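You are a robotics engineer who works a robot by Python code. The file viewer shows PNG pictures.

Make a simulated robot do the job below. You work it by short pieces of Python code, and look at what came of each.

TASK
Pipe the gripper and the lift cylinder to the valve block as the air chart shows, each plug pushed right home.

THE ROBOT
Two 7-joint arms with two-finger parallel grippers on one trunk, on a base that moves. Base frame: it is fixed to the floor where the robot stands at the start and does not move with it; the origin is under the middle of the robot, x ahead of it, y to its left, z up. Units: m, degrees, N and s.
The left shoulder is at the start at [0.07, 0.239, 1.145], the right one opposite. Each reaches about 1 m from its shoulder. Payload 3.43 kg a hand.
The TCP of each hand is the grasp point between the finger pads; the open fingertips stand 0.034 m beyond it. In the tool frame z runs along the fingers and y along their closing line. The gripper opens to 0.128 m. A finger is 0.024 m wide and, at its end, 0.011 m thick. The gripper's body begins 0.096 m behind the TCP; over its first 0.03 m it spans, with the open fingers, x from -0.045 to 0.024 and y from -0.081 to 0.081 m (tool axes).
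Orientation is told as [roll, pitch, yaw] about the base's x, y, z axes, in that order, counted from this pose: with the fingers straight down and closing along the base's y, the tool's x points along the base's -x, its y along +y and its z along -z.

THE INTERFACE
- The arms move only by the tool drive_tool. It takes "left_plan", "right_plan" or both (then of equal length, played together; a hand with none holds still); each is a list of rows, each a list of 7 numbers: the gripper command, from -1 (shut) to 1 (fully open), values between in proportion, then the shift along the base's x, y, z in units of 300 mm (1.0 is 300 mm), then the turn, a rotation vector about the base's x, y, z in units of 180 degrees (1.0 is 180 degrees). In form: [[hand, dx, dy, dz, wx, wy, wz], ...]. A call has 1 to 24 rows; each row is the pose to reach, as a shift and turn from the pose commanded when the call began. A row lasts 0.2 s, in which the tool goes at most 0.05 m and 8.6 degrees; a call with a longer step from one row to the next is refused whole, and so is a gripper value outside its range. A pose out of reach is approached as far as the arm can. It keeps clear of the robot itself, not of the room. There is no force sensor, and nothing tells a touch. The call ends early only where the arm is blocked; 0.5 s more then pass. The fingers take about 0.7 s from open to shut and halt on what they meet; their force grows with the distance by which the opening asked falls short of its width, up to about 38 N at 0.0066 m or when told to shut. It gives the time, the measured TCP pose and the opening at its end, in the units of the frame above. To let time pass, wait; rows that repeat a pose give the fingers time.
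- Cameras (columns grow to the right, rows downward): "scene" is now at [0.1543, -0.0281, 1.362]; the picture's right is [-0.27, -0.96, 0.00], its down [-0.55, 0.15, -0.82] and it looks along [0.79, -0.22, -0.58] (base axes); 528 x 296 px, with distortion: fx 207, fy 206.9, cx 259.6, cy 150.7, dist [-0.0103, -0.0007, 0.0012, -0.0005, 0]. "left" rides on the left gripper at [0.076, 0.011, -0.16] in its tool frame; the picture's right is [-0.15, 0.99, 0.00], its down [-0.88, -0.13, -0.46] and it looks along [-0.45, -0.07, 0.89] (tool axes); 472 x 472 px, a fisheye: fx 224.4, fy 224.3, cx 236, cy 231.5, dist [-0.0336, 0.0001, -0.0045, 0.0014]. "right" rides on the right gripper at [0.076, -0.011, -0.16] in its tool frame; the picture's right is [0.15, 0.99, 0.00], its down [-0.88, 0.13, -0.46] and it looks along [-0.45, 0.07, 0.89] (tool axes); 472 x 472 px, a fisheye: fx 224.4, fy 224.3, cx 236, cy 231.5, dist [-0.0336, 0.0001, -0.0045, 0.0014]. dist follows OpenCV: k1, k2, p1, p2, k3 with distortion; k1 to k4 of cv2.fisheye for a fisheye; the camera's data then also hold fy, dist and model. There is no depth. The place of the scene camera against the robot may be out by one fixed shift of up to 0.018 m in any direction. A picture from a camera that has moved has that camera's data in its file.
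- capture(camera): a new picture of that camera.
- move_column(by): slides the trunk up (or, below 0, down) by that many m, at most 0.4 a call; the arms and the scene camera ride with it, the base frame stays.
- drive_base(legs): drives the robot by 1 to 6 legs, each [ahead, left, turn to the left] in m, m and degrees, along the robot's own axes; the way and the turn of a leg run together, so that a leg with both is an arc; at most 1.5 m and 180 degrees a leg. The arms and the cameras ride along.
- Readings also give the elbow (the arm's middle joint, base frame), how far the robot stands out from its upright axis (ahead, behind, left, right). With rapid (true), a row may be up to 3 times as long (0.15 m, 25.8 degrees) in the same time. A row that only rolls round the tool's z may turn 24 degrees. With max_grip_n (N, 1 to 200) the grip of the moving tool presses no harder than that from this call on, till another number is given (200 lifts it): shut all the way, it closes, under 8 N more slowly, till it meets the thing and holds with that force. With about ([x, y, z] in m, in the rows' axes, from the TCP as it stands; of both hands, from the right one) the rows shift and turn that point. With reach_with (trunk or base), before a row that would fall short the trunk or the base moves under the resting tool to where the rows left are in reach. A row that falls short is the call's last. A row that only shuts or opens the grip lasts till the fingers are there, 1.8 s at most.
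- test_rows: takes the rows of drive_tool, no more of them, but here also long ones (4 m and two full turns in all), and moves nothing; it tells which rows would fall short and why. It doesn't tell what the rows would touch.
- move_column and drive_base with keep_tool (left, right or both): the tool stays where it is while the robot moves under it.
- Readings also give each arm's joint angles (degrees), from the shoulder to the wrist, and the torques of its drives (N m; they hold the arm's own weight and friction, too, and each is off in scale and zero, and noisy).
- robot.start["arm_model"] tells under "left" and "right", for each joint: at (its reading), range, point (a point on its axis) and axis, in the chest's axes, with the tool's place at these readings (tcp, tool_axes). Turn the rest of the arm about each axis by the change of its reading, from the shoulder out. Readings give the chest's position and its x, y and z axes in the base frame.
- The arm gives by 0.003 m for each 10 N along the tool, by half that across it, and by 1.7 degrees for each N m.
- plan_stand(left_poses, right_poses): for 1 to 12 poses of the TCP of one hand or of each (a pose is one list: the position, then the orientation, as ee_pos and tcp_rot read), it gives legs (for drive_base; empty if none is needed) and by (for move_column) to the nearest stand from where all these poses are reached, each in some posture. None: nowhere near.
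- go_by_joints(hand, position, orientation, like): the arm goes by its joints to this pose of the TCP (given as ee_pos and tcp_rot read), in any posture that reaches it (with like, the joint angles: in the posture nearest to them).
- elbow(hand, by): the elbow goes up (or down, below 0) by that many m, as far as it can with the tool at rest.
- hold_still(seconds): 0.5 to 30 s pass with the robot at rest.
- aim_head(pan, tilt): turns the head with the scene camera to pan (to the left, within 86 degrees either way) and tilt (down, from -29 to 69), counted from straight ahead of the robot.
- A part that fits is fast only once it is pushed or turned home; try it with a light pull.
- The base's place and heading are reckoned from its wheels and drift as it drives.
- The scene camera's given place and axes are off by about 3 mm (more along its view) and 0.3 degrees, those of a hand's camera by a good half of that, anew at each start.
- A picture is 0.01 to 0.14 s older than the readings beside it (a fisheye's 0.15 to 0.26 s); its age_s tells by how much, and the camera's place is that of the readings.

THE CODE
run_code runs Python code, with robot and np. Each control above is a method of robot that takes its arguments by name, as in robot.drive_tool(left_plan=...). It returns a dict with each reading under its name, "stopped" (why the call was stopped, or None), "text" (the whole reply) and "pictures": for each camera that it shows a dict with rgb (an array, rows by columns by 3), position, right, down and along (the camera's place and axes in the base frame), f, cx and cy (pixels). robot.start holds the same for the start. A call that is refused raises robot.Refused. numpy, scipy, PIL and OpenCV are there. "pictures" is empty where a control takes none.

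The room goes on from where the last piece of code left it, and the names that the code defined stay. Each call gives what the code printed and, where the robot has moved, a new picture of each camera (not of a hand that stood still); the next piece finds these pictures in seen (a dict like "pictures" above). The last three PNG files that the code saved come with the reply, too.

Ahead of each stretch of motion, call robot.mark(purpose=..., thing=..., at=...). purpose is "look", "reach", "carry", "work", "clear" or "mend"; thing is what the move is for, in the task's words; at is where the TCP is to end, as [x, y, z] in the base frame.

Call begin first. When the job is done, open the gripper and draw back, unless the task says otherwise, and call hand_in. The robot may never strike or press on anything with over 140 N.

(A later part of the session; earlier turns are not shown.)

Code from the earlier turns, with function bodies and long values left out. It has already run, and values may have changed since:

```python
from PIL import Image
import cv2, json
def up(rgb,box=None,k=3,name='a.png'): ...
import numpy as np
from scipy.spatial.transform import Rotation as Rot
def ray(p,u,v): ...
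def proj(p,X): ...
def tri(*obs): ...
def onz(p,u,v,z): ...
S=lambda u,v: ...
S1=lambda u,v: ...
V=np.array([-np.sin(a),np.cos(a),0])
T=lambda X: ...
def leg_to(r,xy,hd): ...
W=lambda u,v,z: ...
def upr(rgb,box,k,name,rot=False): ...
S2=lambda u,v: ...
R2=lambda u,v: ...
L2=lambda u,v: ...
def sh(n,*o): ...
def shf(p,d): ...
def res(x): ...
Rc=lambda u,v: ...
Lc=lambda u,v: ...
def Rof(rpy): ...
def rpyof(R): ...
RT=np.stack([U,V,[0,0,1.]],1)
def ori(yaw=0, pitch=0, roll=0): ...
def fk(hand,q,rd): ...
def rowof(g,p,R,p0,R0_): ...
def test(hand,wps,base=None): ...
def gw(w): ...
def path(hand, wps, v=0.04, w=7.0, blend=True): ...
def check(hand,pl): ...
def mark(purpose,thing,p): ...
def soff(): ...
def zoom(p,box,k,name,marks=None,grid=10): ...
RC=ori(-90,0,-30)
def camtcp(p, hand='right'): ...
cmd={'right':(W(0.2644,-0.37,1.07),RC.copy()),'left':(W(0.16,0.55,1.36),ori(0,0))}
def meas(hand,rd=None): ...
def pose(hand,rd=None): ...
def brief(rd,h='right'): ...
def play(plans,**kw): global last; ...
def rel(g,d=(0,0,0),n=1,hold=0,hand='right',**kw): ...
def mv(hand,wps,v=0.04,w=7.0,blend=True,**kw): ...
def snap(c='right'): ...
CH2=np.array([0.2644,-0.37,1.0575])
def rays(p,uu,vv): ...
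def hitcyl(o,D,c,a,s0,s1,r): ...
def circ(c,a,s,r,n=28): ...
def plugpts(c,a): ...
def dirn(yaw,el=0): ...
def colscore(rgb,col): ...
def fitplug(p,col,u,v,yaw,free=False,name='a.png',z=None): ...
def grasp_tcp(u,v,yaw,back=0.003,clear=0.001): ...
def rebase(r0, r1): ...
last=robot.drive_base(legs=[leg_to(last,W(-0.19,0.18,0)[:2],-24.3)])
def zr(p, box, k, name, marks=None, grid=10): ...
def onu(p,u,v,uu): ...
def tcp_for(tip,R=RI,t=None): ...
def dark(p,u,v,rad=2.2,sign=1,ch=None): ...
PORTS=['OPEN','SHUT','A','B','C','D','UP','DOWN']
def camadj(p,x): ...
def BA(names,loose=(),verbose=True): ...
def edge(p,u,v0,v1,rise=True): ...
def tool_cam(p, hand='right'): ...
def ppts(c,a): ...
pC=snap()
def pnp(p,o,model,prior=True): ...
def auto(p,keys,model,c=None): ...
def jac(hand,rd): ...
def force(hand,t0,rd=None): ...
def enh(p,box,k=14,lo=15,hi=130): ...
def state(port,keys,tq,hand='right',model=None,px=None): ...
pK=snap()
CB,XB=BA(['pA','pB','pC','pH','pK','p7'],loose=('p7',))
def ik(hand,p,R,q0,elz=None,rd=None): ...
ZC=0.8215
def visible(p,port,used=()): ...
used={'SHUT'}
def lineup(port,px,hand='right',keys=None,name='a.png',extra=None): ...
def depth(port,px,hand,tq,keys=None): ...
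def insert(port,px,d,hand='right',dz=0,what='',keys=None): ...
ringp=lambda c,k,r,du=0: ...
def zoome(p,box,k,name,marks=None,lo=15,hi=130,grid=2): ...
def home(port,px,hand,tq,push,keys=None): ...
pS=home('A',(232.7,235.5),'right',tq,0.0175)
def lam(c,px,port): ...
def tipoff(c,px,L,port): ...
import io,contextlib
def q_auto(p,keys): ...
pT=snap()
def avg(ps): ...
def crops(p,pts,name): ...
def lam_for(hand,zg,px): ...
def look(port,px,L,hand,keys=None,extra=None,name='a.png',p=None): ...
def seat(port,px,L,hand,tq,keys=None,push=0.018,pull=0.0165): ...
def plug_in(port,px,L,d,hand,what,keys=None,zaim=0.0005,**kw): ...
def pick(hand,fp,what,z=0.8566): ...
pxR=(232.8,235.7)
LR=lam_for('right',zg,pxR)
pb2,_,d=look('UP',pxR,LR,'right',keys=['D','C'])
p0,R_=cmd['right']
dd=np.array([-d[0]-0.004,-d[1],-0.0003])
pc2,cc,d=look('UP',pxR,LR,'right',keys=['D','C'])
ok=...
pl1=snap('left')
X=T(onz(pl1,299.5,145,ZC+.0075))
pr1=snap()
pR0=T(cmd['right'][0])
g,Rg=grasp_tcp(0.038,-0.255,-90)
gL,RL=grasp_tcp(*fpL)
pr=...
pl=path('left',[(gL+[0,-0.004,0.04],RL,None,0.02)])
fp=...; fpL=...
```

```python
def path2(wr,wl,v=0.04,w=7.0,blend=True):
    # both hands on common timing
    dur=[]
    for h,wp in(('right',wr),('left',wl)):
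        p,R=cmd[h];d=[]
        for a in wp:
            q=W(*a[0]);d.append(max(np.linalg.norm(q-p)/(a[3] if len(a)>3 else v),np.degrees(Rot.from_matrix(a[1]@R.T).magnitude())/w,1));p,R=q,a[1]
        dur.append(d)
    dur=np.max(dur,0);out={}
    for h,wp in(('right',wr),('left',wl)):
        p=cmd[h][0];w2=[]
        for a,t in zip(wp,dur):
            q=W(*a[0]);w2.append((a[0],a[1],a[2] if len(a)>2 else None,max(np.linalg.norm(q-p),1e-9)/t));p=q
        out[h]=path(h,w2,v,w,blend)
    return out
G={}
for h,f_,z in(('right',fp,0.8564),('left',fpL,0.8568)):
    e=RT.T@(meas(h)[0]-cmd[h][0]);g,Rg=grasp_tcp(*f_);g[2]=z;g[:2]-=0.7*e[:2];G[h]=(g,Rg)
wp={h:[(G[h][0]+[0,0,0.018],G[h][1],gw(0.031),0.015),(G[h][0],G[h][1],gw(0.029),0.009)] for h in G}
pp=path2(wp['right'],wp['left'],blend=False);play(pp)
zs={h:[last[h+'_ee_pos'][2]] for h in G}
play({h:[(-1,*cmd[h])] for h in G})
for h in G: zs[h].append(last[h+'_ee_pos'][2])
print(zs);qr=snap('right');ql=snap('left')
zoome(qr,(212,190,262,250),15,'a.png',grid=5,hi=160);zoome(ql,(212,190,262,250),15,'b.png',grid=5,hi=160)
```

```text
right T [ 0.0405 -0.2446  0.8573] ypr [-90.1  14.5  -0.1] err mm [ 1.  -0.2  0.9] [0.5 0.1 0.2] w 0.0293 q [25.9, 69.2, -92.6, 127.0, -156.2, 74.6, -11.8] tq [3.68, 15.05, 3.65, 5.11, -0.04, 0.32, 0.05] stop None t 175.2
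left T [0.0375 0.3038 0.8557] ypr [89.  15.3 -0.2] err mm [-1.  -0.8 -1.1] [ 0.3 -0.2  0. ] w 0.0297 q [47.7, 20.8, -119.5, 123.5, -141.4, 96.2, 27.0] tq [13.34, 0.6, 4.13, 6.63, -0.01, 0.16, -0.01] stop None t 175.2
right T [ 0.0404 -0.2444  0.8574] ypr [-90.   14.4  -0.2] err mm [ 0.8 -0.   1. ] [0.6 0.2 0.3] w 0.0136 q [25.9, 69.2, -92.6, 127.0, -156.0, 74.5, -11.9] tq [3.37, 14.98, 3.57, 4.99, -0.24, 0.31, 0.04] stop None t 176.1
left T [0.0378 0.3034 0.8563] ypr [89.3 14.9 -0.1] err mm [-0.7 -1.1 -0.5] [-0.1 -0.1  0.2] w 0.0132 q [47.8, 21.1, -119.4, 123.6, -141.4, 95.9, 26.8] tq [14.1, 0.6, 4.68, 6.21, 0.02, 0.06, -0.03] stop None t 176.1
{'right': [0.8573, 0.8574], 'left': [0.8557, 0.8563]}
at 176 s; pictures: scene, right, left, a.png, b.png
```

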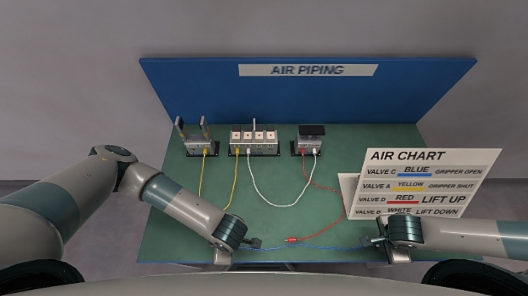

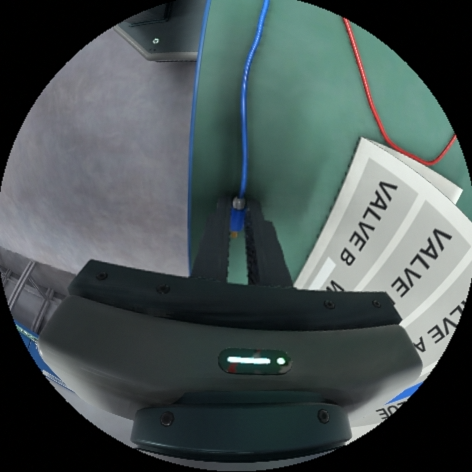

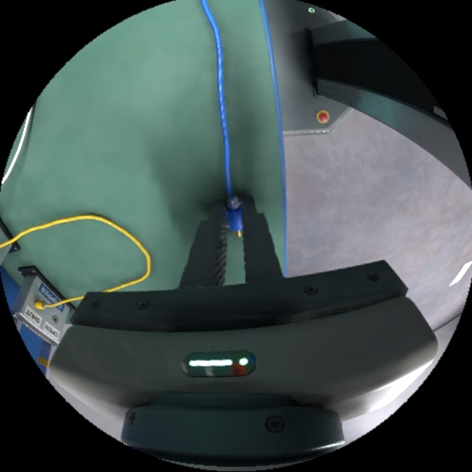

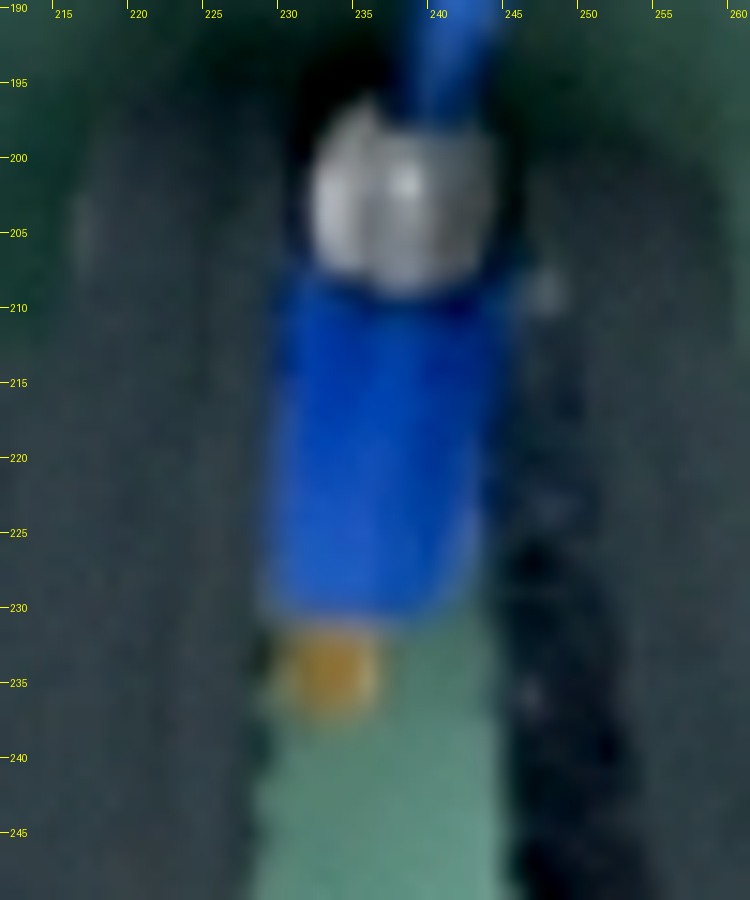

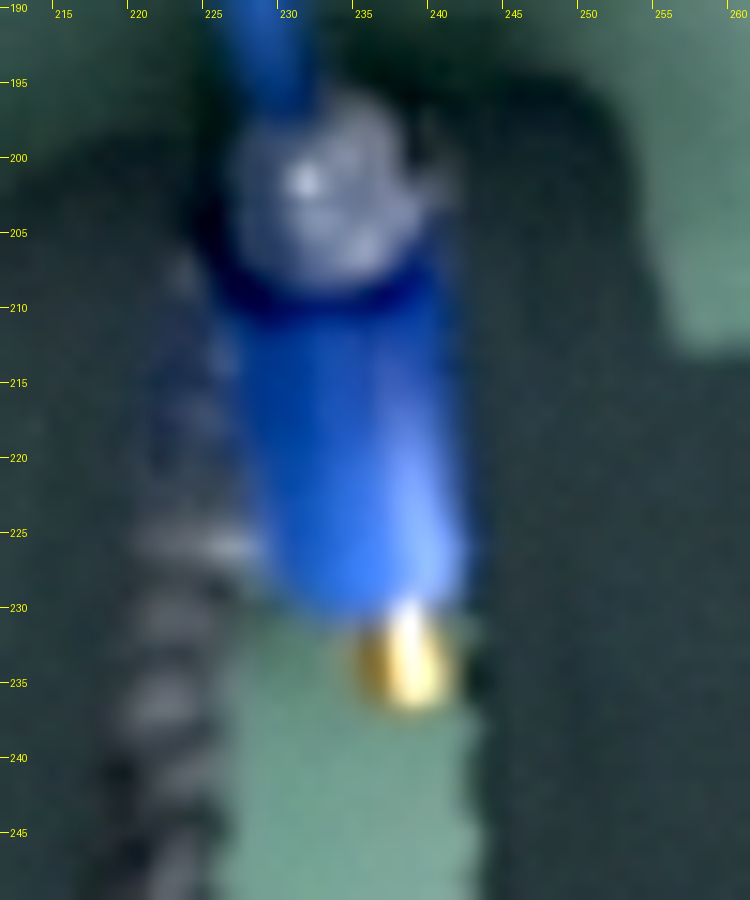

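```python
zgR,zgL=0.8572,0.8562
gR,gL=G['right'][0],G['left'][0]
tR=np.array([0.362,XB['C'][1],zgR+0.0471+0.0008]);tL=np.array([0.358,XB['OPEN'][1]-0.001,zgL+0.0462+0.0015])
RIR=ori(-0.2,15.1);RIL=ori(0.0,15.3)
wr=[(gR+[0.004,0.015,0.04],G['right'][1],None,0.02),((0.17,-0.03,1.0),ori(-58,15)),((0.27,0.15,1.01),ori(-18,15),None,0.035),((0.325,0.173,0.925),RIR,None,0.025),(tR-[0.018,0,0],RIR,None,0.015),(tR,RIR,None,0.01)]
wl=[(gL+[0.004,-0.003,0.04],G['left'][1],None,0.02),((0.17,0.42,1.0),ori(58,15)),((0.27,0.455,1.01),ori(18,15),None,0.035),((0.322,0.452,0.925),RIL,None,0.025),(tL-[0.018,0,0],RIL,None,0.015),(tL,RIL,None,0.01)]
pp=path2(wr,wl)
rear=lambda x:x[1]+x[2]@(np.array([0.012,0,0.027]))
print('max span',max(np.linalg.norm(rear(a)-rear(b)) for a,b in zip(pp['right'],pp['left'])),np.linalg.norm(rear((0,*cmd['right']))-rear((0,*cmd['left']))),len(pp['right']),len(pp['left']))
mark('carry','blue tube to valve port C and the gripper OPEN port',tR)
if check('right',pp['right']) and check('left',pp['left']):
    play(pp);qr=snap('right');ql=snap('left')
    zoome(qr,(218,218,252,256),20,'a.png',grid=5);zoome(ql,(218,218,252,256),20,'b.png',grid=5)
```

```text
max span 0.5316586059274937 0.5397874568401098 23 23
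right 23 every row is in reach
left 23 every row is in reach
right T [0.3619 0.1729 0.9051] ypr [-0.  14.6  0. ] err mm [-0.1 -0.4  0. ] [0.  0.5 0.2] w 0.0136 q [65.5, 14.6, -107.1, 94.9, -132.9, 71.1, -86.0] tq [19.49, -0.16, 8.28, 2.41, -0.43, 0.16, -0.02] stop None t 182.0
left T [0.3564 0.4539 0.9029] ypr [ 0.1 15.3 -0.1] err mm [-1.6  2.  -1. ] [-0.1 -0.   0.1] w 0.0132 q [74.8, 44.4, -122.0, 106.3, -136.4, 51.3, -94.2] tq [20.7, 3.25, 7.45, 0.99, -0.33, -0.06, 0.07] stop None t 182.0
at 182 s; pictures: scene, right, left, a.png, b.png
```

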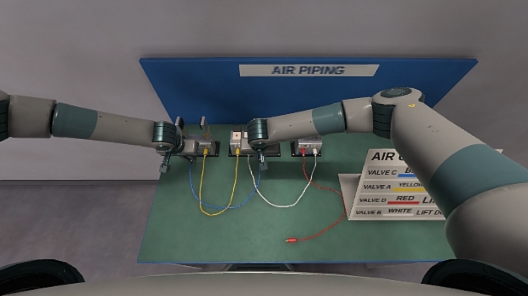

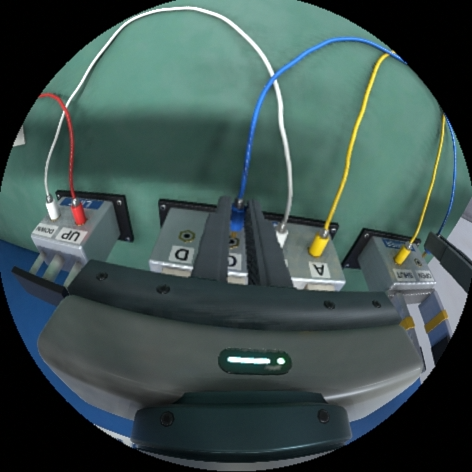

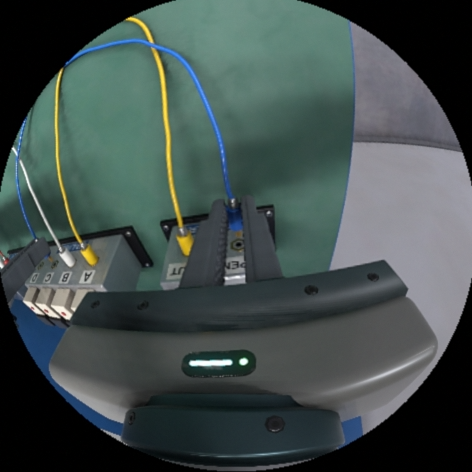

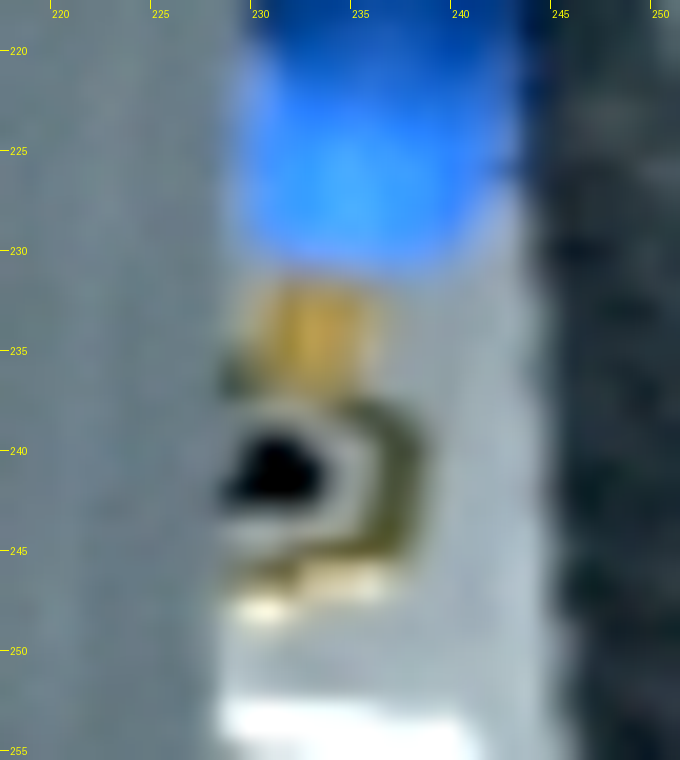

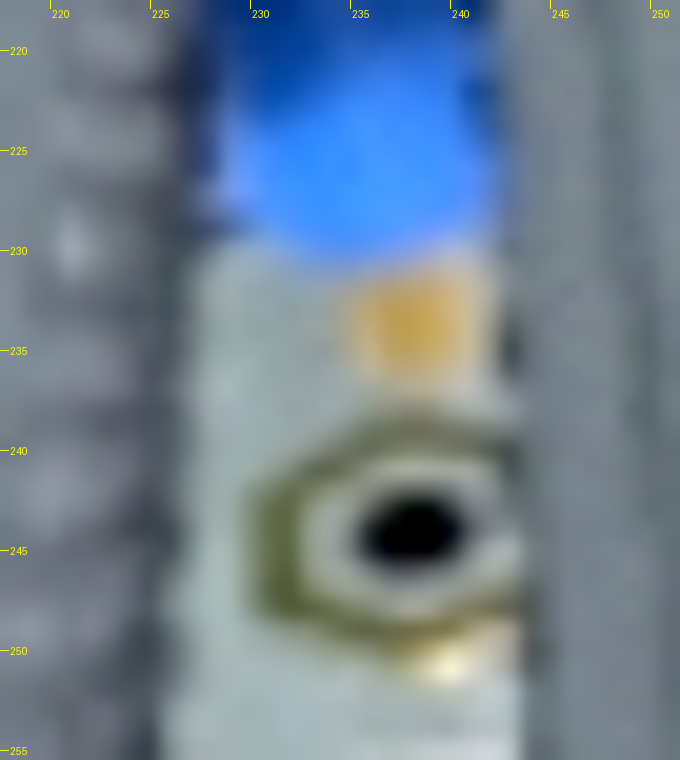

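```python
def projN(p,X): return np.atleast_2d(proj(p,X))
def patch(p,c,k,hv,hz,st=0.0005):
    cen=XB[k]+[0.0005,0,0.0245];vs=np.arange(-hv,hv+1e-9,st);zs=np.arange(-hz,hz+1e-9,st);VV,ZZ=np.meshgrid(vs,zs)
    X=W(*cen)+VV.reshape(-1,1)*V+ZZ.reshape(-1,1)*np.array([0,0,1.]);q=projN(c,X).astype(np.float32)
    g=p['rgb'].astype(np.float32).mean(-1);return cv2.remap(g,q[:,0].reshape(VV.shape),q[:,1].reshape(VV.shape),cv2.INTER_CUBIC),cen
cT=q_auto(pT,['OPEN','C','D','UP','DOWN'])
REF={'A':(pC,CB['pC']),'B':(pC,CB['pC']),'C':(pK,CB['pK']),'D':(pK,CB['pK']),'UP':(pK,CB['pK']),'DOWN':(pK,CB['pK']),'SHUT':(pT,cT),'OPEN':(pT,cT)}
HV=lambda k:0.012 if len(k)==1 else 0.019
TPL={k:patch(*REF[k],k,HV(k),0.0105)[0] for k in REF}
def labels(p,c,ks,thr=0.8):
    o={};m=0.005
    for k in ks:
        I,cen=patch(p,c,k,HV(k)+m,0.0105+m);r_=cv2.matchTemplate(I,TPL[k],cv2.TM_CCOEFF_NORMED);j,i=np.unravel_index(r_.argmax(),r_.shape)
        if r_.max()<thr or min(i,j)<1 or i>=r_.shape[1]-1 or j>=r_.shape[0]-1: print('  skip',k,round(float(r_.max()),2));continue
        sub=lambda a,b,c_:0.5*(a-c_)/(a-2*b+c_)
        dv=(i+sub(*r_[j,i-1:i+2]))*0.0005-m;dz=(j+sub(*r_[j-1:j+2,i]))*0.0005-m
        XB['L'+k]=cen;o['L'+k]=tuple(proj(c,W(*(cen+[0,dv,dz]))))
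    return o
def look(port,px,L,hand,keys=None,extra=None,name='a.png',p=None):
    p=p or snap(hand);c=p
    for it in range(2):
        o={k:dark(p,*dark(p,*proj(c,W(*XB[k])),rad=2.8)) for k in keys if k[0]!='L'}
        with contextlib.redirect_stdout(io.StringIO()): o.update(labels(p,c,[k[1:] for k in keys if k[0]=='L']))
        o.update(extra or {});c,f=pnp(p,o,XB)
    d=tipoff(c,px,L,port);q=proj(c,W(*XB[port]))
    print(list(o),'res',np.abs(f.fun[:-6]*.25).max().round(2),'tip-port mm',d.round(2),'bore px',q.round(1),'adj',(RT.T@f.x[:3]*1e3).round(1))
    if name: zoome(p,(218,218,252,256),20,name,[px]+list(ringp(c,port,0.003)),grid=5)
    return p,c,d/1e3
Image.fromarray(cv2.resize(np.clip(np.hstack([TPL[k][::-1,::-1] for k in PORTS])*1.3,0,255).astype(np.uint8),None,fx=3,fy=3)).save('c.png')
# check on a known seated picture
look('A',(232.7,235.5),0.2225,'right',keys=['LUP','LDOWN','LD','LC','LSHUT','LOPEN'],p=pS[1],name=None)
pxR=(232.8,235.7);LR=lam_for('right',zgR,pxR)+0.0003;pxL=(238.3,235.0);LL=lam_for('left',zgL,pxL)-0.0010
kR=['D','LD','LUP','LDOWN','LA','LSHUT'];kL=['LA','LB','LC']
_,_,dR=look('C',pxR,LR,'right',keys=kR,extra={'C':(231.0,241.1)},p=qr)
_,_,dL=look('OPEN',pxL,LL,'left',keys=kL+['OPEN'],p=ql,name='b.png')
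```

```text
['LUP', 'LD', 'LC', 'LSHUT', 'LOPEN'] res 0.16 tip-port mm [12.44  0.48  0.04] bore px [233.8 226.1] adj [ 1.7 -0.4 -0.5]
['D', 'LD', 'LUP', 'LDOWN', 'LA', 'LSHUT', 'C'] res 0.58 tip-port mm [-7.79  0.96  0.04] bore px [230.9 241.1] adj [ 1.6  1.3 -0.6]
['OPEN', 'LA', 'LB'] res 0.09 tip-port mm [-13.46   1.79   1.  ] bore px [238.2 244. ] adj [ 1.6  2.6 -1.8]
at 182 s; pictures: c.png, a.png, b.png
```

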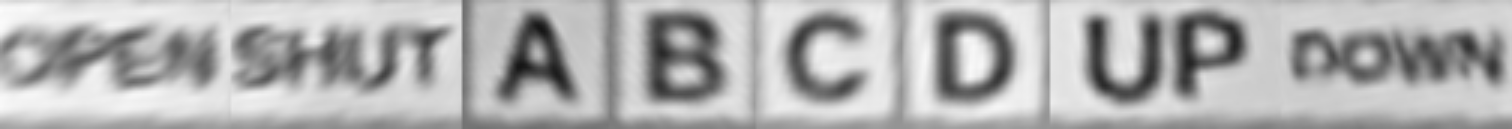

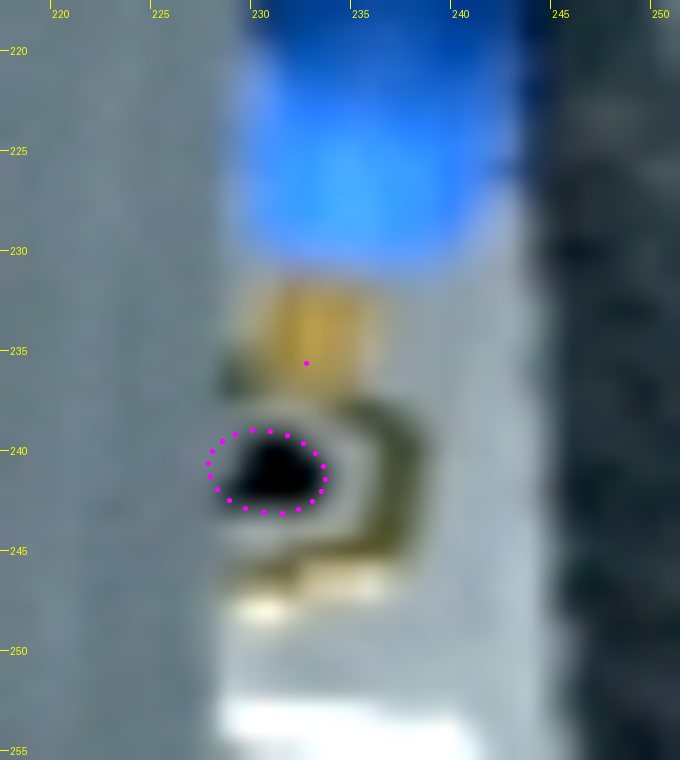

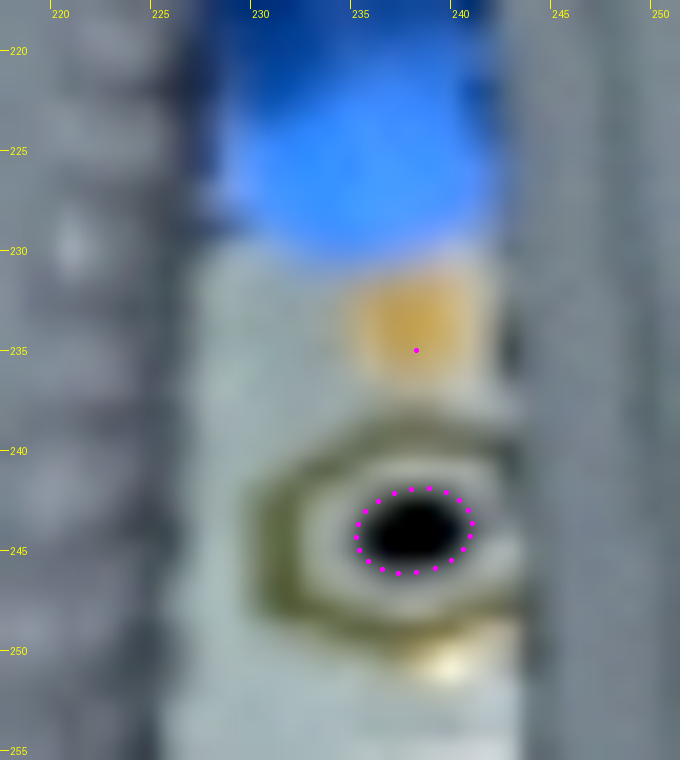

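```python
ddR=np.array([-dR[0]-0.004,-dR[1],0]);ddL=np.array([-dL[0]-0.004,-dL[1],-0.0002])
play({h:[(-1,cmd[h][0]+RT@(dd*[k,1,1]),cmd[h][1]) for k in (.5,.85,1)] for h,dd in(('right',ddR),('left',ddL))})
kR=['D','LD','LUP','LA','LSHUT']
qr,_,dR=look('C',pxR,LR,'right',keys=kR)
ql,_,dL=look('OPEN',pxL,LL,'left',keys=kL+['LSHUT'],name='b.png')
```

```text
right T [0.3665 0.1726 0.906 ] ypr [-0.1 14.6  0. ] err mm [0.7 0.3 0.9] [0.  0.5 0.1] w 0.0136 q [65.7, 14.5, -106.9, 94.3, -132.4, 70.8, -86.6] tq [19.04, -1.32, 8.25, 1.54, -0.6, 0.13, 0.03] stop None t 182.9
left T [0.3679 0.4512 0.9015] ypr [ 0.1 15.3 -0.1] err mm [ 0.5  1.1 -2.2] [-0.1 -0.   0.1] w 0.0132 q [75.1, 43.5, -121.8, 104.7, -134.9, 50.7, -95.3] tq [21.38, 2.29, 7.36, 1.05, -0.27, -0.2, -0.11] stop None t 182.9
['D', 'LD', 'LUP', 'LA', 'LSHUT'] res 0.58 tip-port mm [-3.79 -1.06  0.67] bore px [233.4 238.1] adj [ 0.3 -2.  -1. ]
['LA', 'LB', 'LC'] res 0.35 tip-port mm [-2.55 -2.34  0.43] bore px [241.  236.3] adj [ 2.2 -0.7 -0.7]
at 183 s; pictures: scene, right, left, a.png, b.png
```

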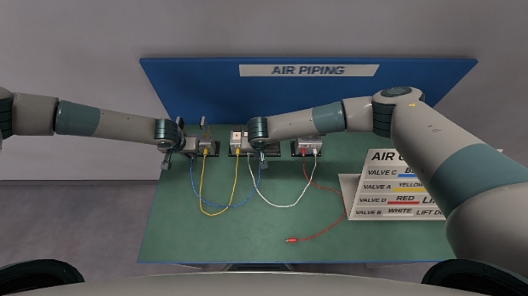

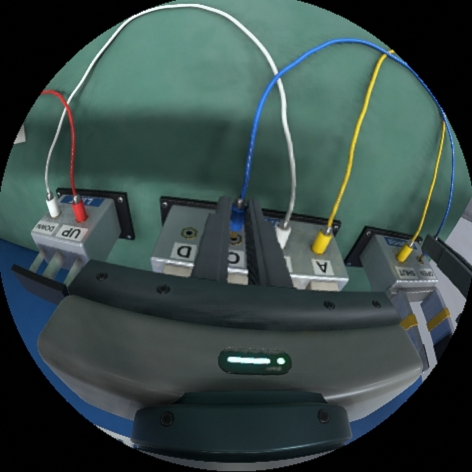

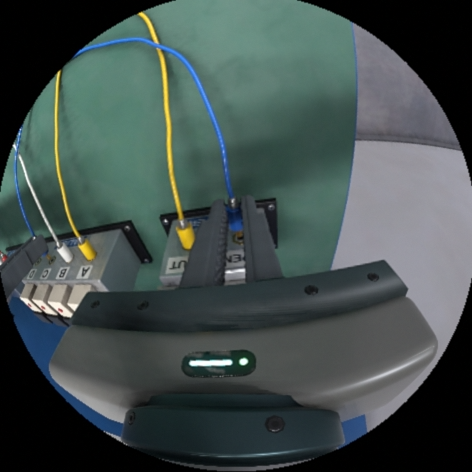

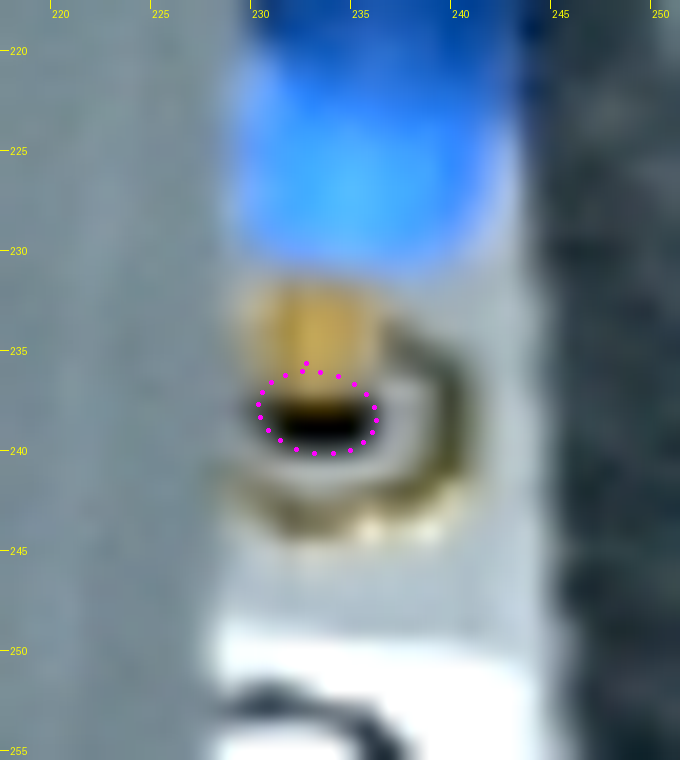

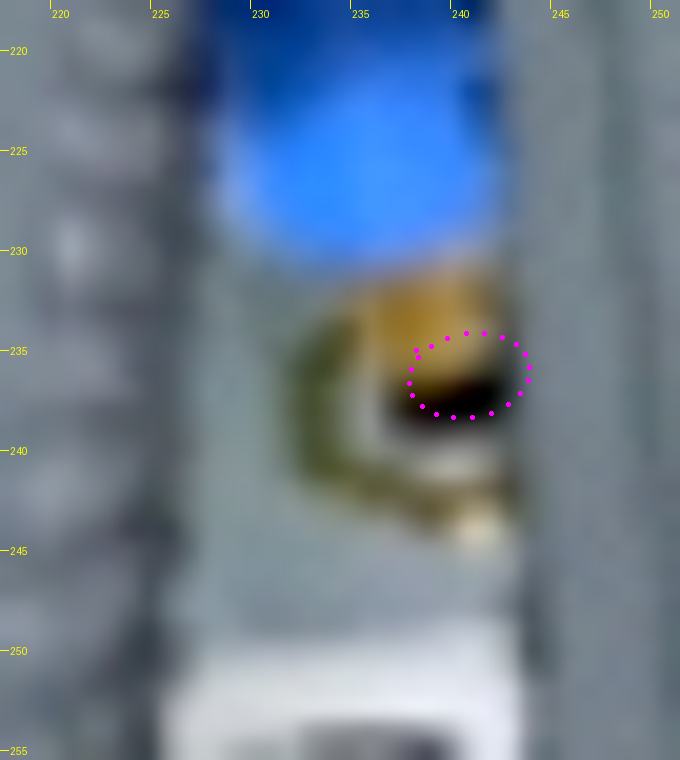

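```python
_,_,dL=look('OPEN',pxL,LL,'left',keys=kL,extra={'OPEN':(239.6,237.4)},p=ql,name=None)
ddR=np.array([0.0025,0.0006,-0.0001]);ddL=np.array([-dL[0]-0.0014,0.0007,0.0001])
play({h:[(-1,cmd[h][0]+RT@dd,cmd[h][1])] for h,dd in(('right',ddR),('left',ddL))})
qr,_,dR=look('C',pxR,LR,'right',keys=kR)
ql,_,dL=look('OPEN',pxL,LL,'left',keys=kL,name='b.png')
```

```text
['LA', 'LB', 'LC', 'OPEN'] res 0.41 tip-port mm [-4.43 -0.8   1.15] bore px [239.6 237.3] adj [0.3 0.5 0. ]
right T [0.3682 0.1738 0.9065] ypr [-0.  14.6  0. ] err mm [-0.1  0.9  1.5] [0.  0.5 0.2] w 0.0136 q [65.8, 14.4, -106.9, 93.8, -132.2, 70.7, -86.9] tq [19.63, -0.75, 8.66, 1.52, -0.62, 0.19, 0.02] stop None t 183.4
left T [0.3688 0.4509 0.9032] ypr [ 0.1 15.1  0. ] err mm [-1.7  0.2 -0.6] [-0.   0.2  0.1] w 0.0132 q [75.2, 43.4, -121.8, 104.1, -134.4, 50.4, -95.9] tq [22.62, 2.82, 7.68, 0.96, -0.56, -0.28, -0.01] stop None t 183.4
['D', 'LD', 'LUP', 'LA'] res 0.27 tip-port mm [-1.17 -0.09  0.17] bore px [232.8 236.4] adj [ 2.2  0.6 -1.2]
['LA', 'LB', 'LC'] res 0.3 tip-port mm [ 0.53 -2.   -0.34] bore px [240.3 234.6] adj [ 2.5  0.4 -2.8]
at 183 s; pictures: scene, a.png, b.png
```

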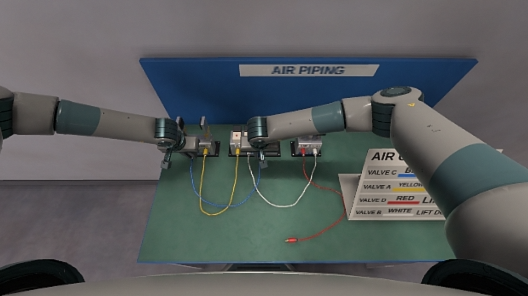

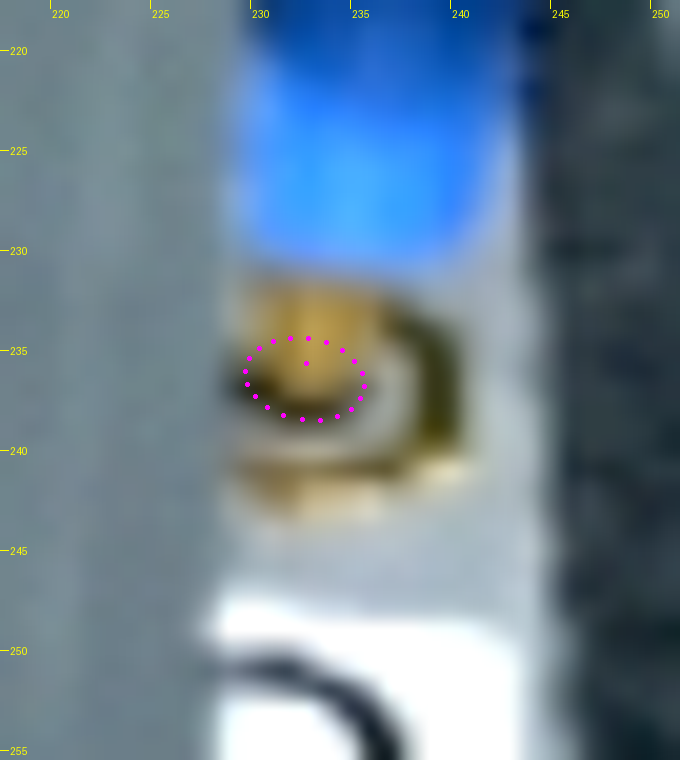

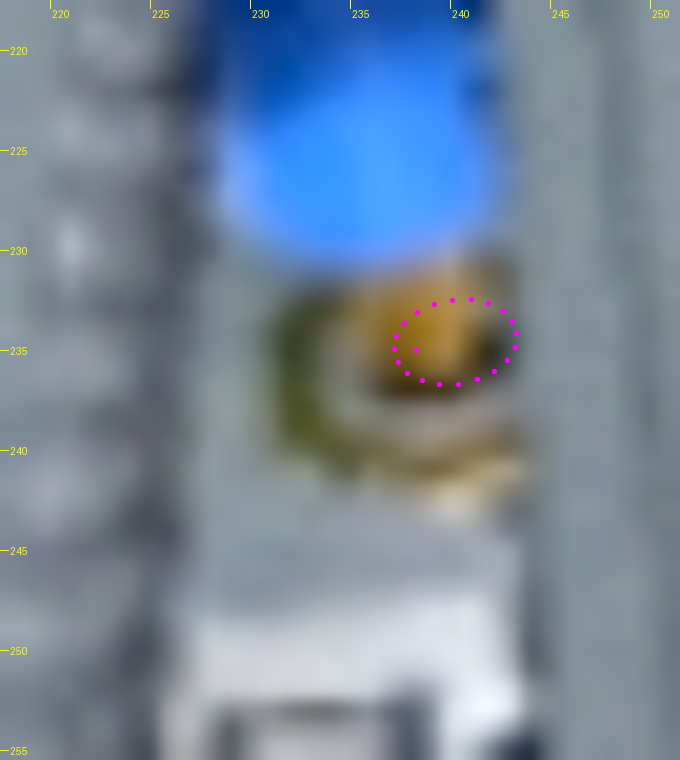

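```python
tqR=np.array(last['right_joint torques']);tqL=np.array(last['left_joint torques'])
mark('work','blue plugs into valve port C and the gripper OPEN port',T(cmd['right'][0])+[0.013,0,0])
play({'right':[(-1,cmd['right'][0]+RT@np.array([x,0,0]),cmd['right'][1]) for x in(0.002,0.0045,0.007)],'left':[(-1,cmd['left'][0]+RT@np.array([x,0.0002,0]),cmd['left'][1]) for x in(0.002,0.0045,0.007)]})
qr,_,dR=look('C',pxR,LR,'right',keys=kR);print(force('right',tqR))
ql,_,dL=look('OPEN',pxL,LL,'left',keys=kL,name='b.png');print(force('left',tqL))
```

```text
right T [0.3737 0.1738 0.9052] ypr [-0.2 14.3 -0.2] err mm [-1.6  0.8  0.2] [-0.2  0.8 -0.1] w 0.0136 q [65.9, 14.1, -106.7, 92.4, -131.3, 70.1, -88.0] tq [21.63, -1.64, 10.01, 0.11, -1.85, -0.25, -0.11] stop None t 184.4
left T [0.3751 0.4513 0.9033] ypr [ 0.1 15.   0. ] err mm [-2.4  0.3 -0.5] [-0.   0.3  0.1] w 0.0132 q [75.5, 43.0, -121.8, 103.0, -133.1, 49.9, -96.9] tq [22.47, 1.85, 8.79, -0.97, -0.86, -0.58, 0.02] stop None t 184.4
['D', 'LD', 'LUP', 'LA'] res 0.31 tip-port mm [ 4.25 -0.05 -0.63] bore px [233.4 233. ] adj [ 2.1  0.6 -1.7]
[ 5.2  2.2 -1.4]
['LA', 'LB'] res 0.05 tip-port mm [ 5.38 -1.14  1.17] bore px [238.7 230. ] adj [ 1.6  1.6 -1.7]
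[ 4.4 -0.9 -4.5]
at 184 s; pictures: scene, right, left, a.png, b.png
```

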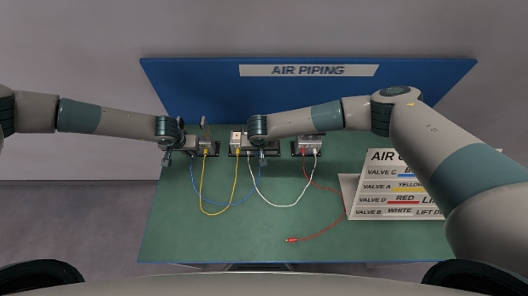

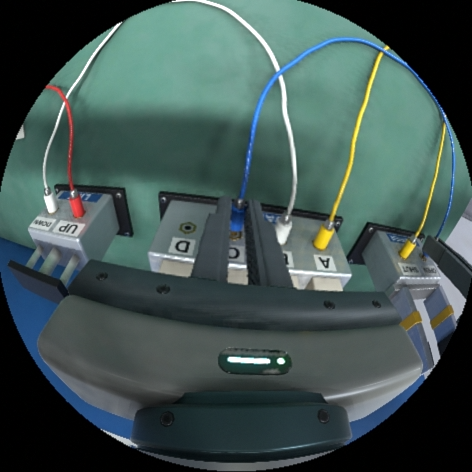

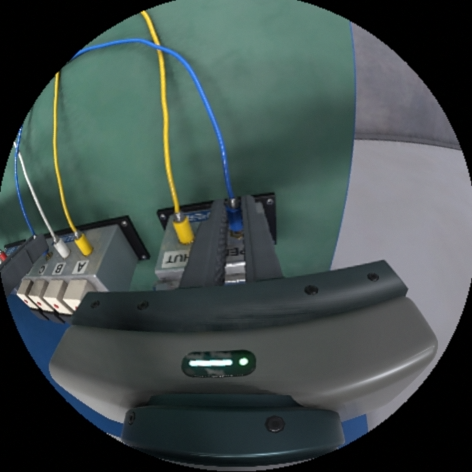

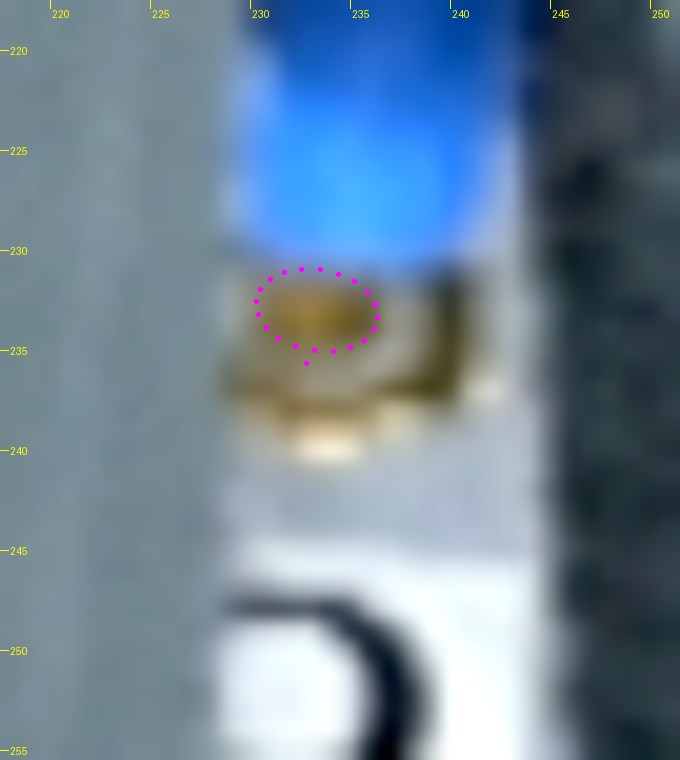

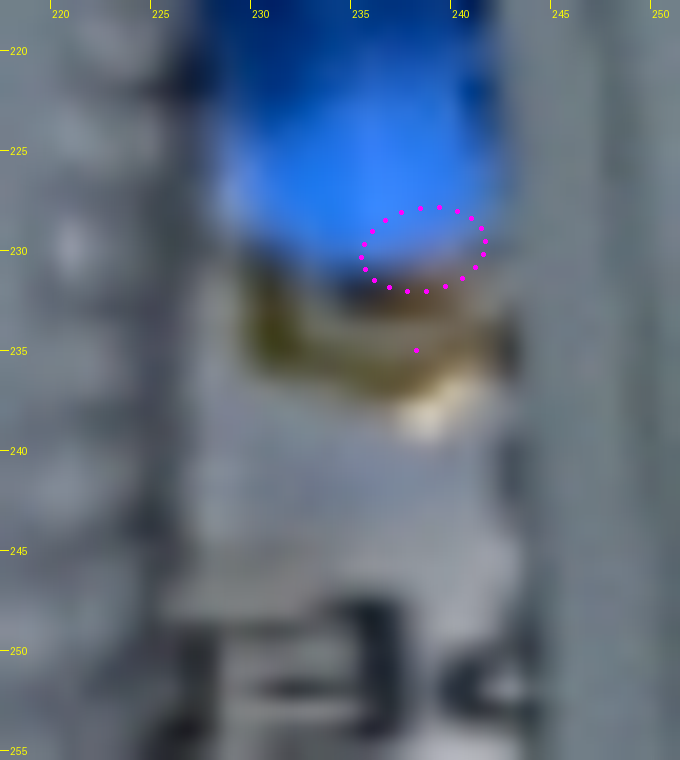

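```python
ok1=seat('C',pxR,LR,'right',tqR,keys=kR,push=0.018,pull=0.016);import shutil;shutil.copy('a.png','b.png')
ok2=seat('OPEN',pxL,LL,'left',tqL,keys=['LA','LB'],push=0.0175,pull=0.0152);print(ok1,ok2)
```

```text
right T [0.3832 0.1734 0.9055] ypr [-0.1 13.4 -0.3] err mm [-10.1   0.4   0.5] [-0.3  1.7  0.1] w 0.0136 q [66.3, 13.6, -106.3, 89.7, -128.8, 69.0, -90.9] tq [29.9, 1.21, 13.4, -7.16, -7.29, -0.55, -0.07] stop None t 185.4
['D', 'LD', 'LUP', 'LA'] res 0.36 tip-port mm [13.7  -0.13 -0.81] bore px [234.8 225.7] adj [ 1.6  0.6 -1.3]
>>> pushed F [27.4  3.8 -6.8] lam 0.2225
right T [0.3823 0.1715 0.9045] ypr [-0.  14.8 -0.1] err mm [ 5.  -1.4 -0.5] [-0.1  0.3  0.2] w 0.0136 q [66.0, 14.1, -106.7, 91.7, -131.6, 69.4, -88.6] tq [17.56, -0.86, 7.48, 4.87, 1.4, 0.36, 0.07] stop None t 186.5
['D', 'LD', 'LUP', 'LA'] res 0.38 tip-port mm [13.87 -0.14 -0.53] bore px [234.8 225.6] adj [ 1.1 -0.3 -1. ]
>>> pulled F [-9.2 -1.6  4.5] lam 0.2228
depth pushed, pulled 13.0 13.4
left T [0.383  0.4514 0.9044] ypr [ 0.1 13.9  0. ] err mm [-12.    0.5   0.6] [-0.   1.4  0.1] w 0.0132 q [76.2, 42.0, -121.9, 100.8, -129.3, 49.1, -99.7] tq [31.72, 0.24, 13.32, -8.91, -4.28, -1.69, 0.0] stop None t 187.6
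['LA', 'LB'] res 0.06 tip-port mm [11.96 -0.39  1.35] bore px [237.  224.7] adj [ 1.9  1.1 -0.8]
>>> pushed F [ 25.6  -1.4 -12.3] lam 0.2207
left T [0.3831 0.4508 0.903 ] ypr [ 0.2 15.4  0. ] err mm [ 3.3 -0.1 -0.8] [ 0.  -0.1  0.2] w 0.0132 q [75.4, 42.9, -121.4, 102.5, -133.0, 50.0, -97.1] tq [19.56, 1.9, 7.52, 3.03, -0.05, -0.88, -0.06] stop None t 188.8
Traceback (most recent call last):
  File "code84", line 25, in look
    o.update(extra or {});c,f=pnp(p,o,XB)
                              ~~~^^^^^^^^
  File "code38", line 15, in pnp
    f=least_squares(rs,np.zeros(6),x_scale=1e-3,loss='soft_l1');return camadj(p,f.x),f
  File "code38", line 14, in rs
    def rs(x): return np.r_[((np.atleast_2d(proj(camadj(p,x),[W(*model[k]) for k in ks]))-[o[k] for k in ks])/0.25).ravel(),x[:3]/0.0025,x[3:]/0.003]
                                            ~~~~^^^^^^^^^^^^^^^^^^^^^^^^^^^^^^^^^^^^^^^^
  File "code2", line 19, in proj
    X=np.atleast_2d(np.array(X,float))-np.array(p['position'])
      ~~~~~~~~~~~~~~~~~~~~~~~~~~~~~~~~^~~~~~~~~~~~~~~~~~~~~~~~
ValueError: operands could not be broadcast together with shapes (1,0) (3,)
at 189 s; pictures: scene, right, left, a.png, b.png
```

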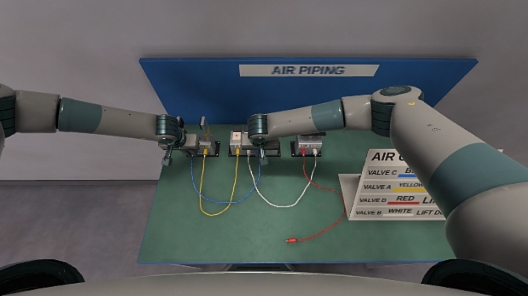

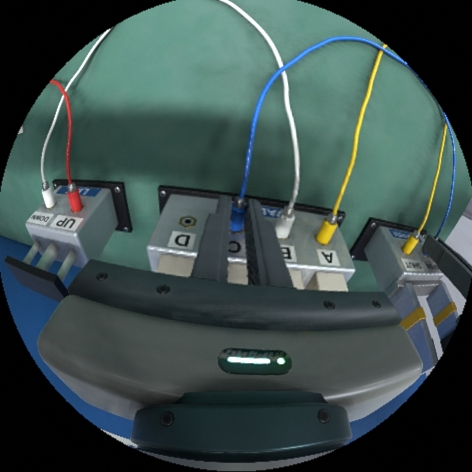

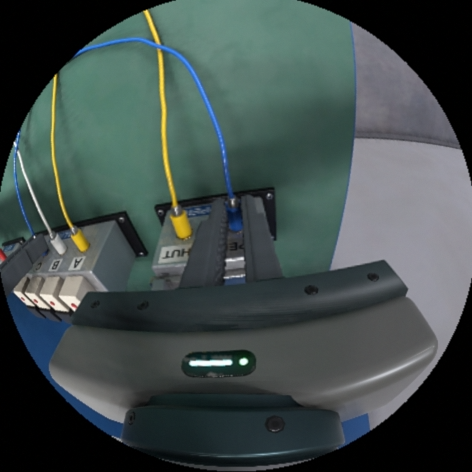

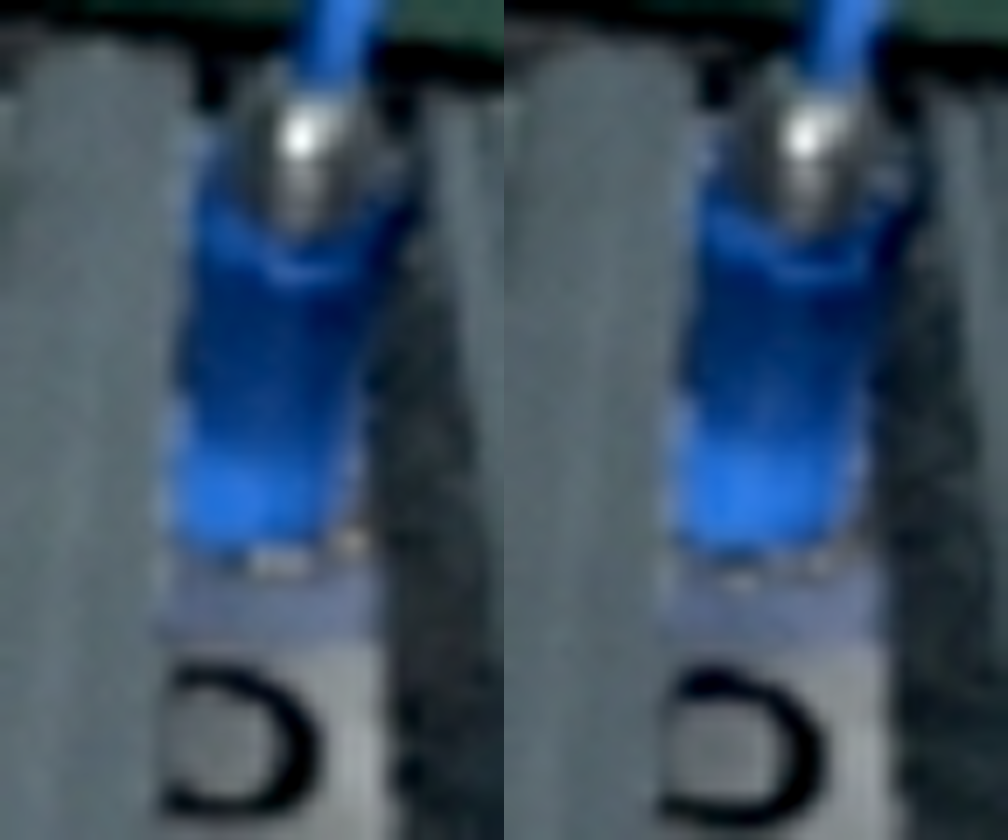

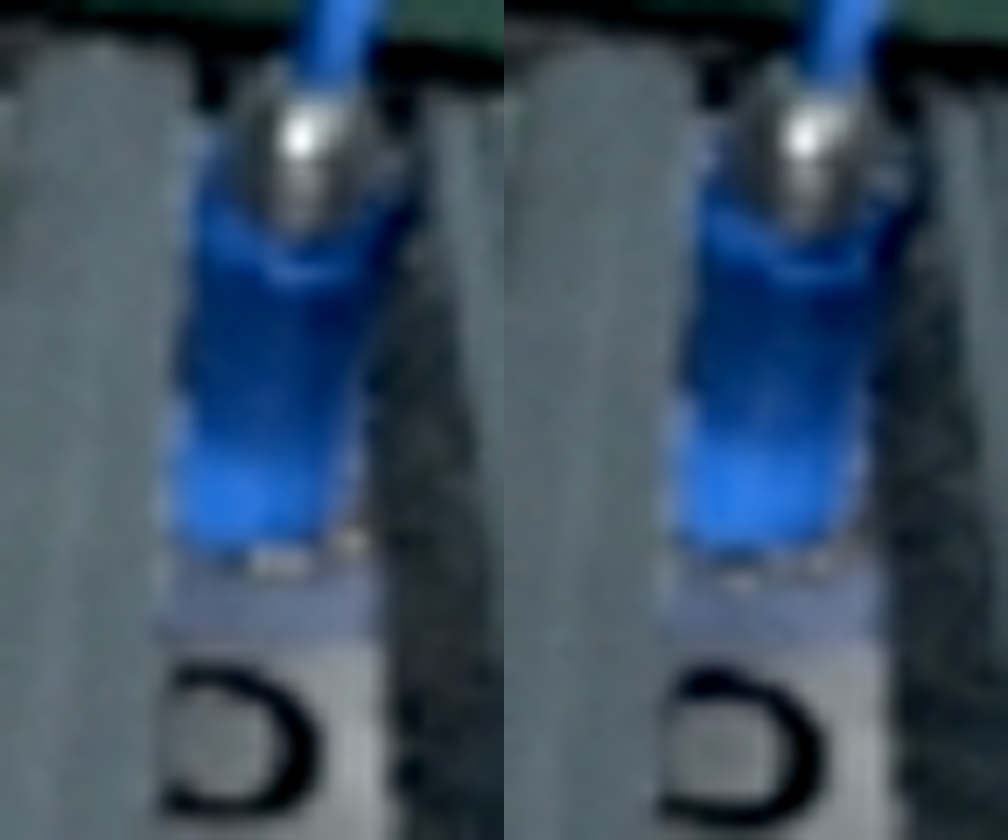

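```python
ql=snap('left');print(force('left',tqL));Image.fromarray(enh(ql,(165,190,275,270),11,hi=170)).save('a.png')
o=labels(ql,ql,['A','B','C'],thr=0.5);print(o)
X=T(onz(snap('scene'),290.5,240.5,ZC+.0075));print(X)
```

```text
[-2.4 -2.6 -1.4]
  skip A 0.77
  skip B 0.42
  skip C 0.05
{}
[0.0604 0.0624 0.829 ]
at 189 s; pictures: a.png
```

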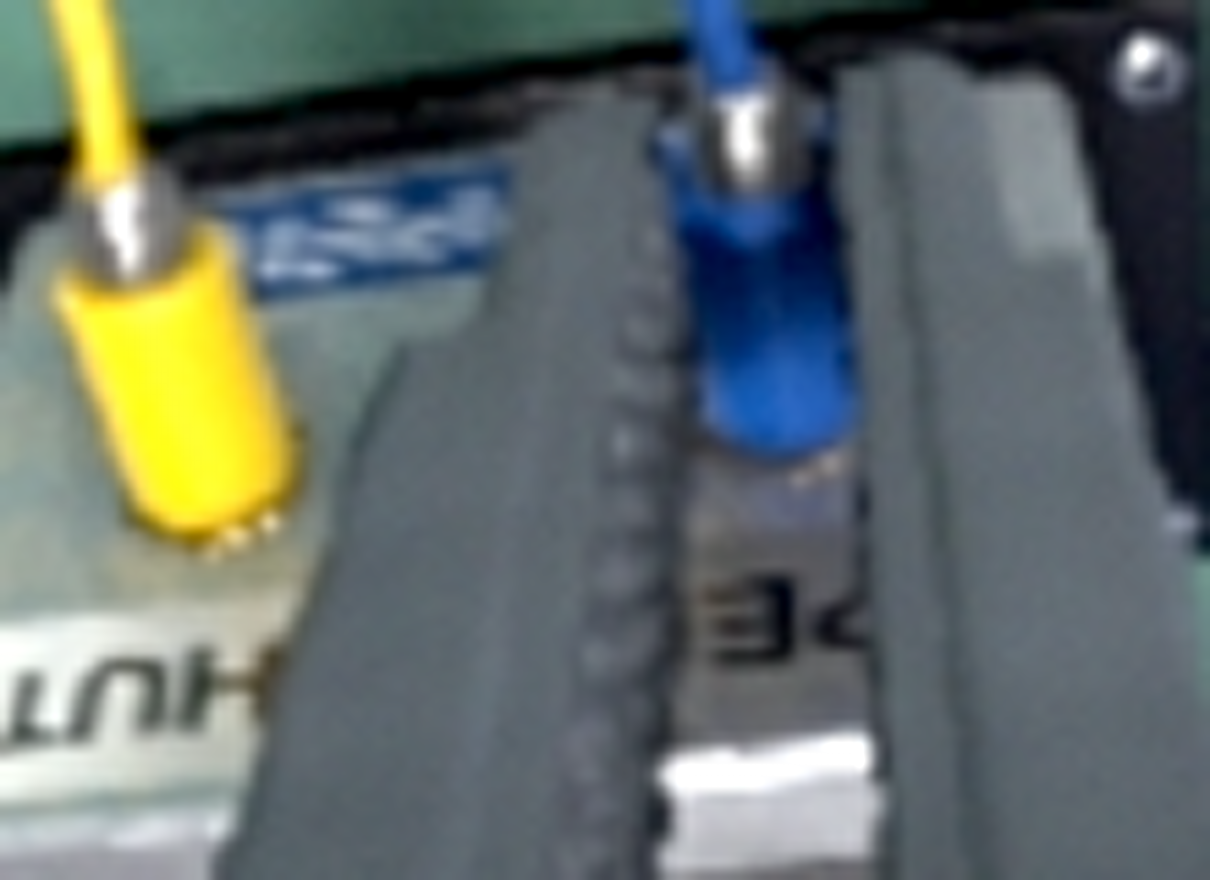

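```python
used|={'C','OPEN'}
ps=snap('scene');zoom(ps,(260,220,340,260),14,'c.png',grid=5)
pR0=T(cmd['right'][0]);pL0=T(cmd['left'][0])
mark('clear','blue plugs',pR0+[-0.01,0,0.05])
play({'right':[(gw(0.03),W(*(pR0+[0.005,0,0])),cmd['right'][1])]*2,'left':[(gw(0.03),W(*(pL0+[0.004,0,0])),cmd['left'][1])]*2})
pr1=snap();pl1=snap('left')
Image.fromarray(np.hstack([enh(p,(205,190,270,255),10,hi=170) for p in (pr1,pl1)])).save('b.png')
pR0=T(cmd['right'][0]);pL0=T(cmd['left'][0])
gL,RL=grasp_tcp(0.060,0.062,103)
DC=np.array([.5,0,.866])
pr=path('right',[(pR0+[-0.012,0,0.045],cmd['right'][1],None,0.025),((0.345,0.08,1.08),ori(-25,10,0)),((0.36,-0.10,1.20),ori(-65,0,-15),gw(0.06)),(CH2+0.145*DC+[0,0.03,0],RC),(CH2+0.115*DC,RC,None,0.025)])
pl=path('left',[(pL0+[-0.012,0,0.045],cmd['left'][1],None,0.025),((0.28,0.38,0.965),ori(30,15)),((0.14,0.2,0.945),ori(85,15),gw(0.034)),(gL+[0.001,-0.004,0.04],RL,None,0.03)])
print(check('right',pr),check('left',pl))
```

```text
right T [0.382  0.1722 0.9059] ypr [-0.  14.6  0. ] err mm [-0.3 -0.8  0.9] [0.  0.5 0.2] w 0.0293 q [66.1, 14.0, -106.6, 91.4, -131.3, 69.4, -88.8] tq [19.46, -1.14, 8.46, 1.42, -0.35, 0.21, 0.03] stop None t 189.6
left T [0.3853 0.4517 0.9007] ypr [-0.3 15.3  0. ] err mm [ 1.5  0.7 -3.1] [-0.   0.  -0.3] w 0.0296 q [75.4, 42.6, -121.5, 101.8, -132.6, 49.4, -98.0] tq [21.67, 2.83, 7.42, 0.83, -0.23, -0.28, 0.02] stop None t 189.6
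right 21 every row is in reach
left 20 every row is in reach
True True
at 190 s; pictures: scene, right, left, c.png, b.png
```

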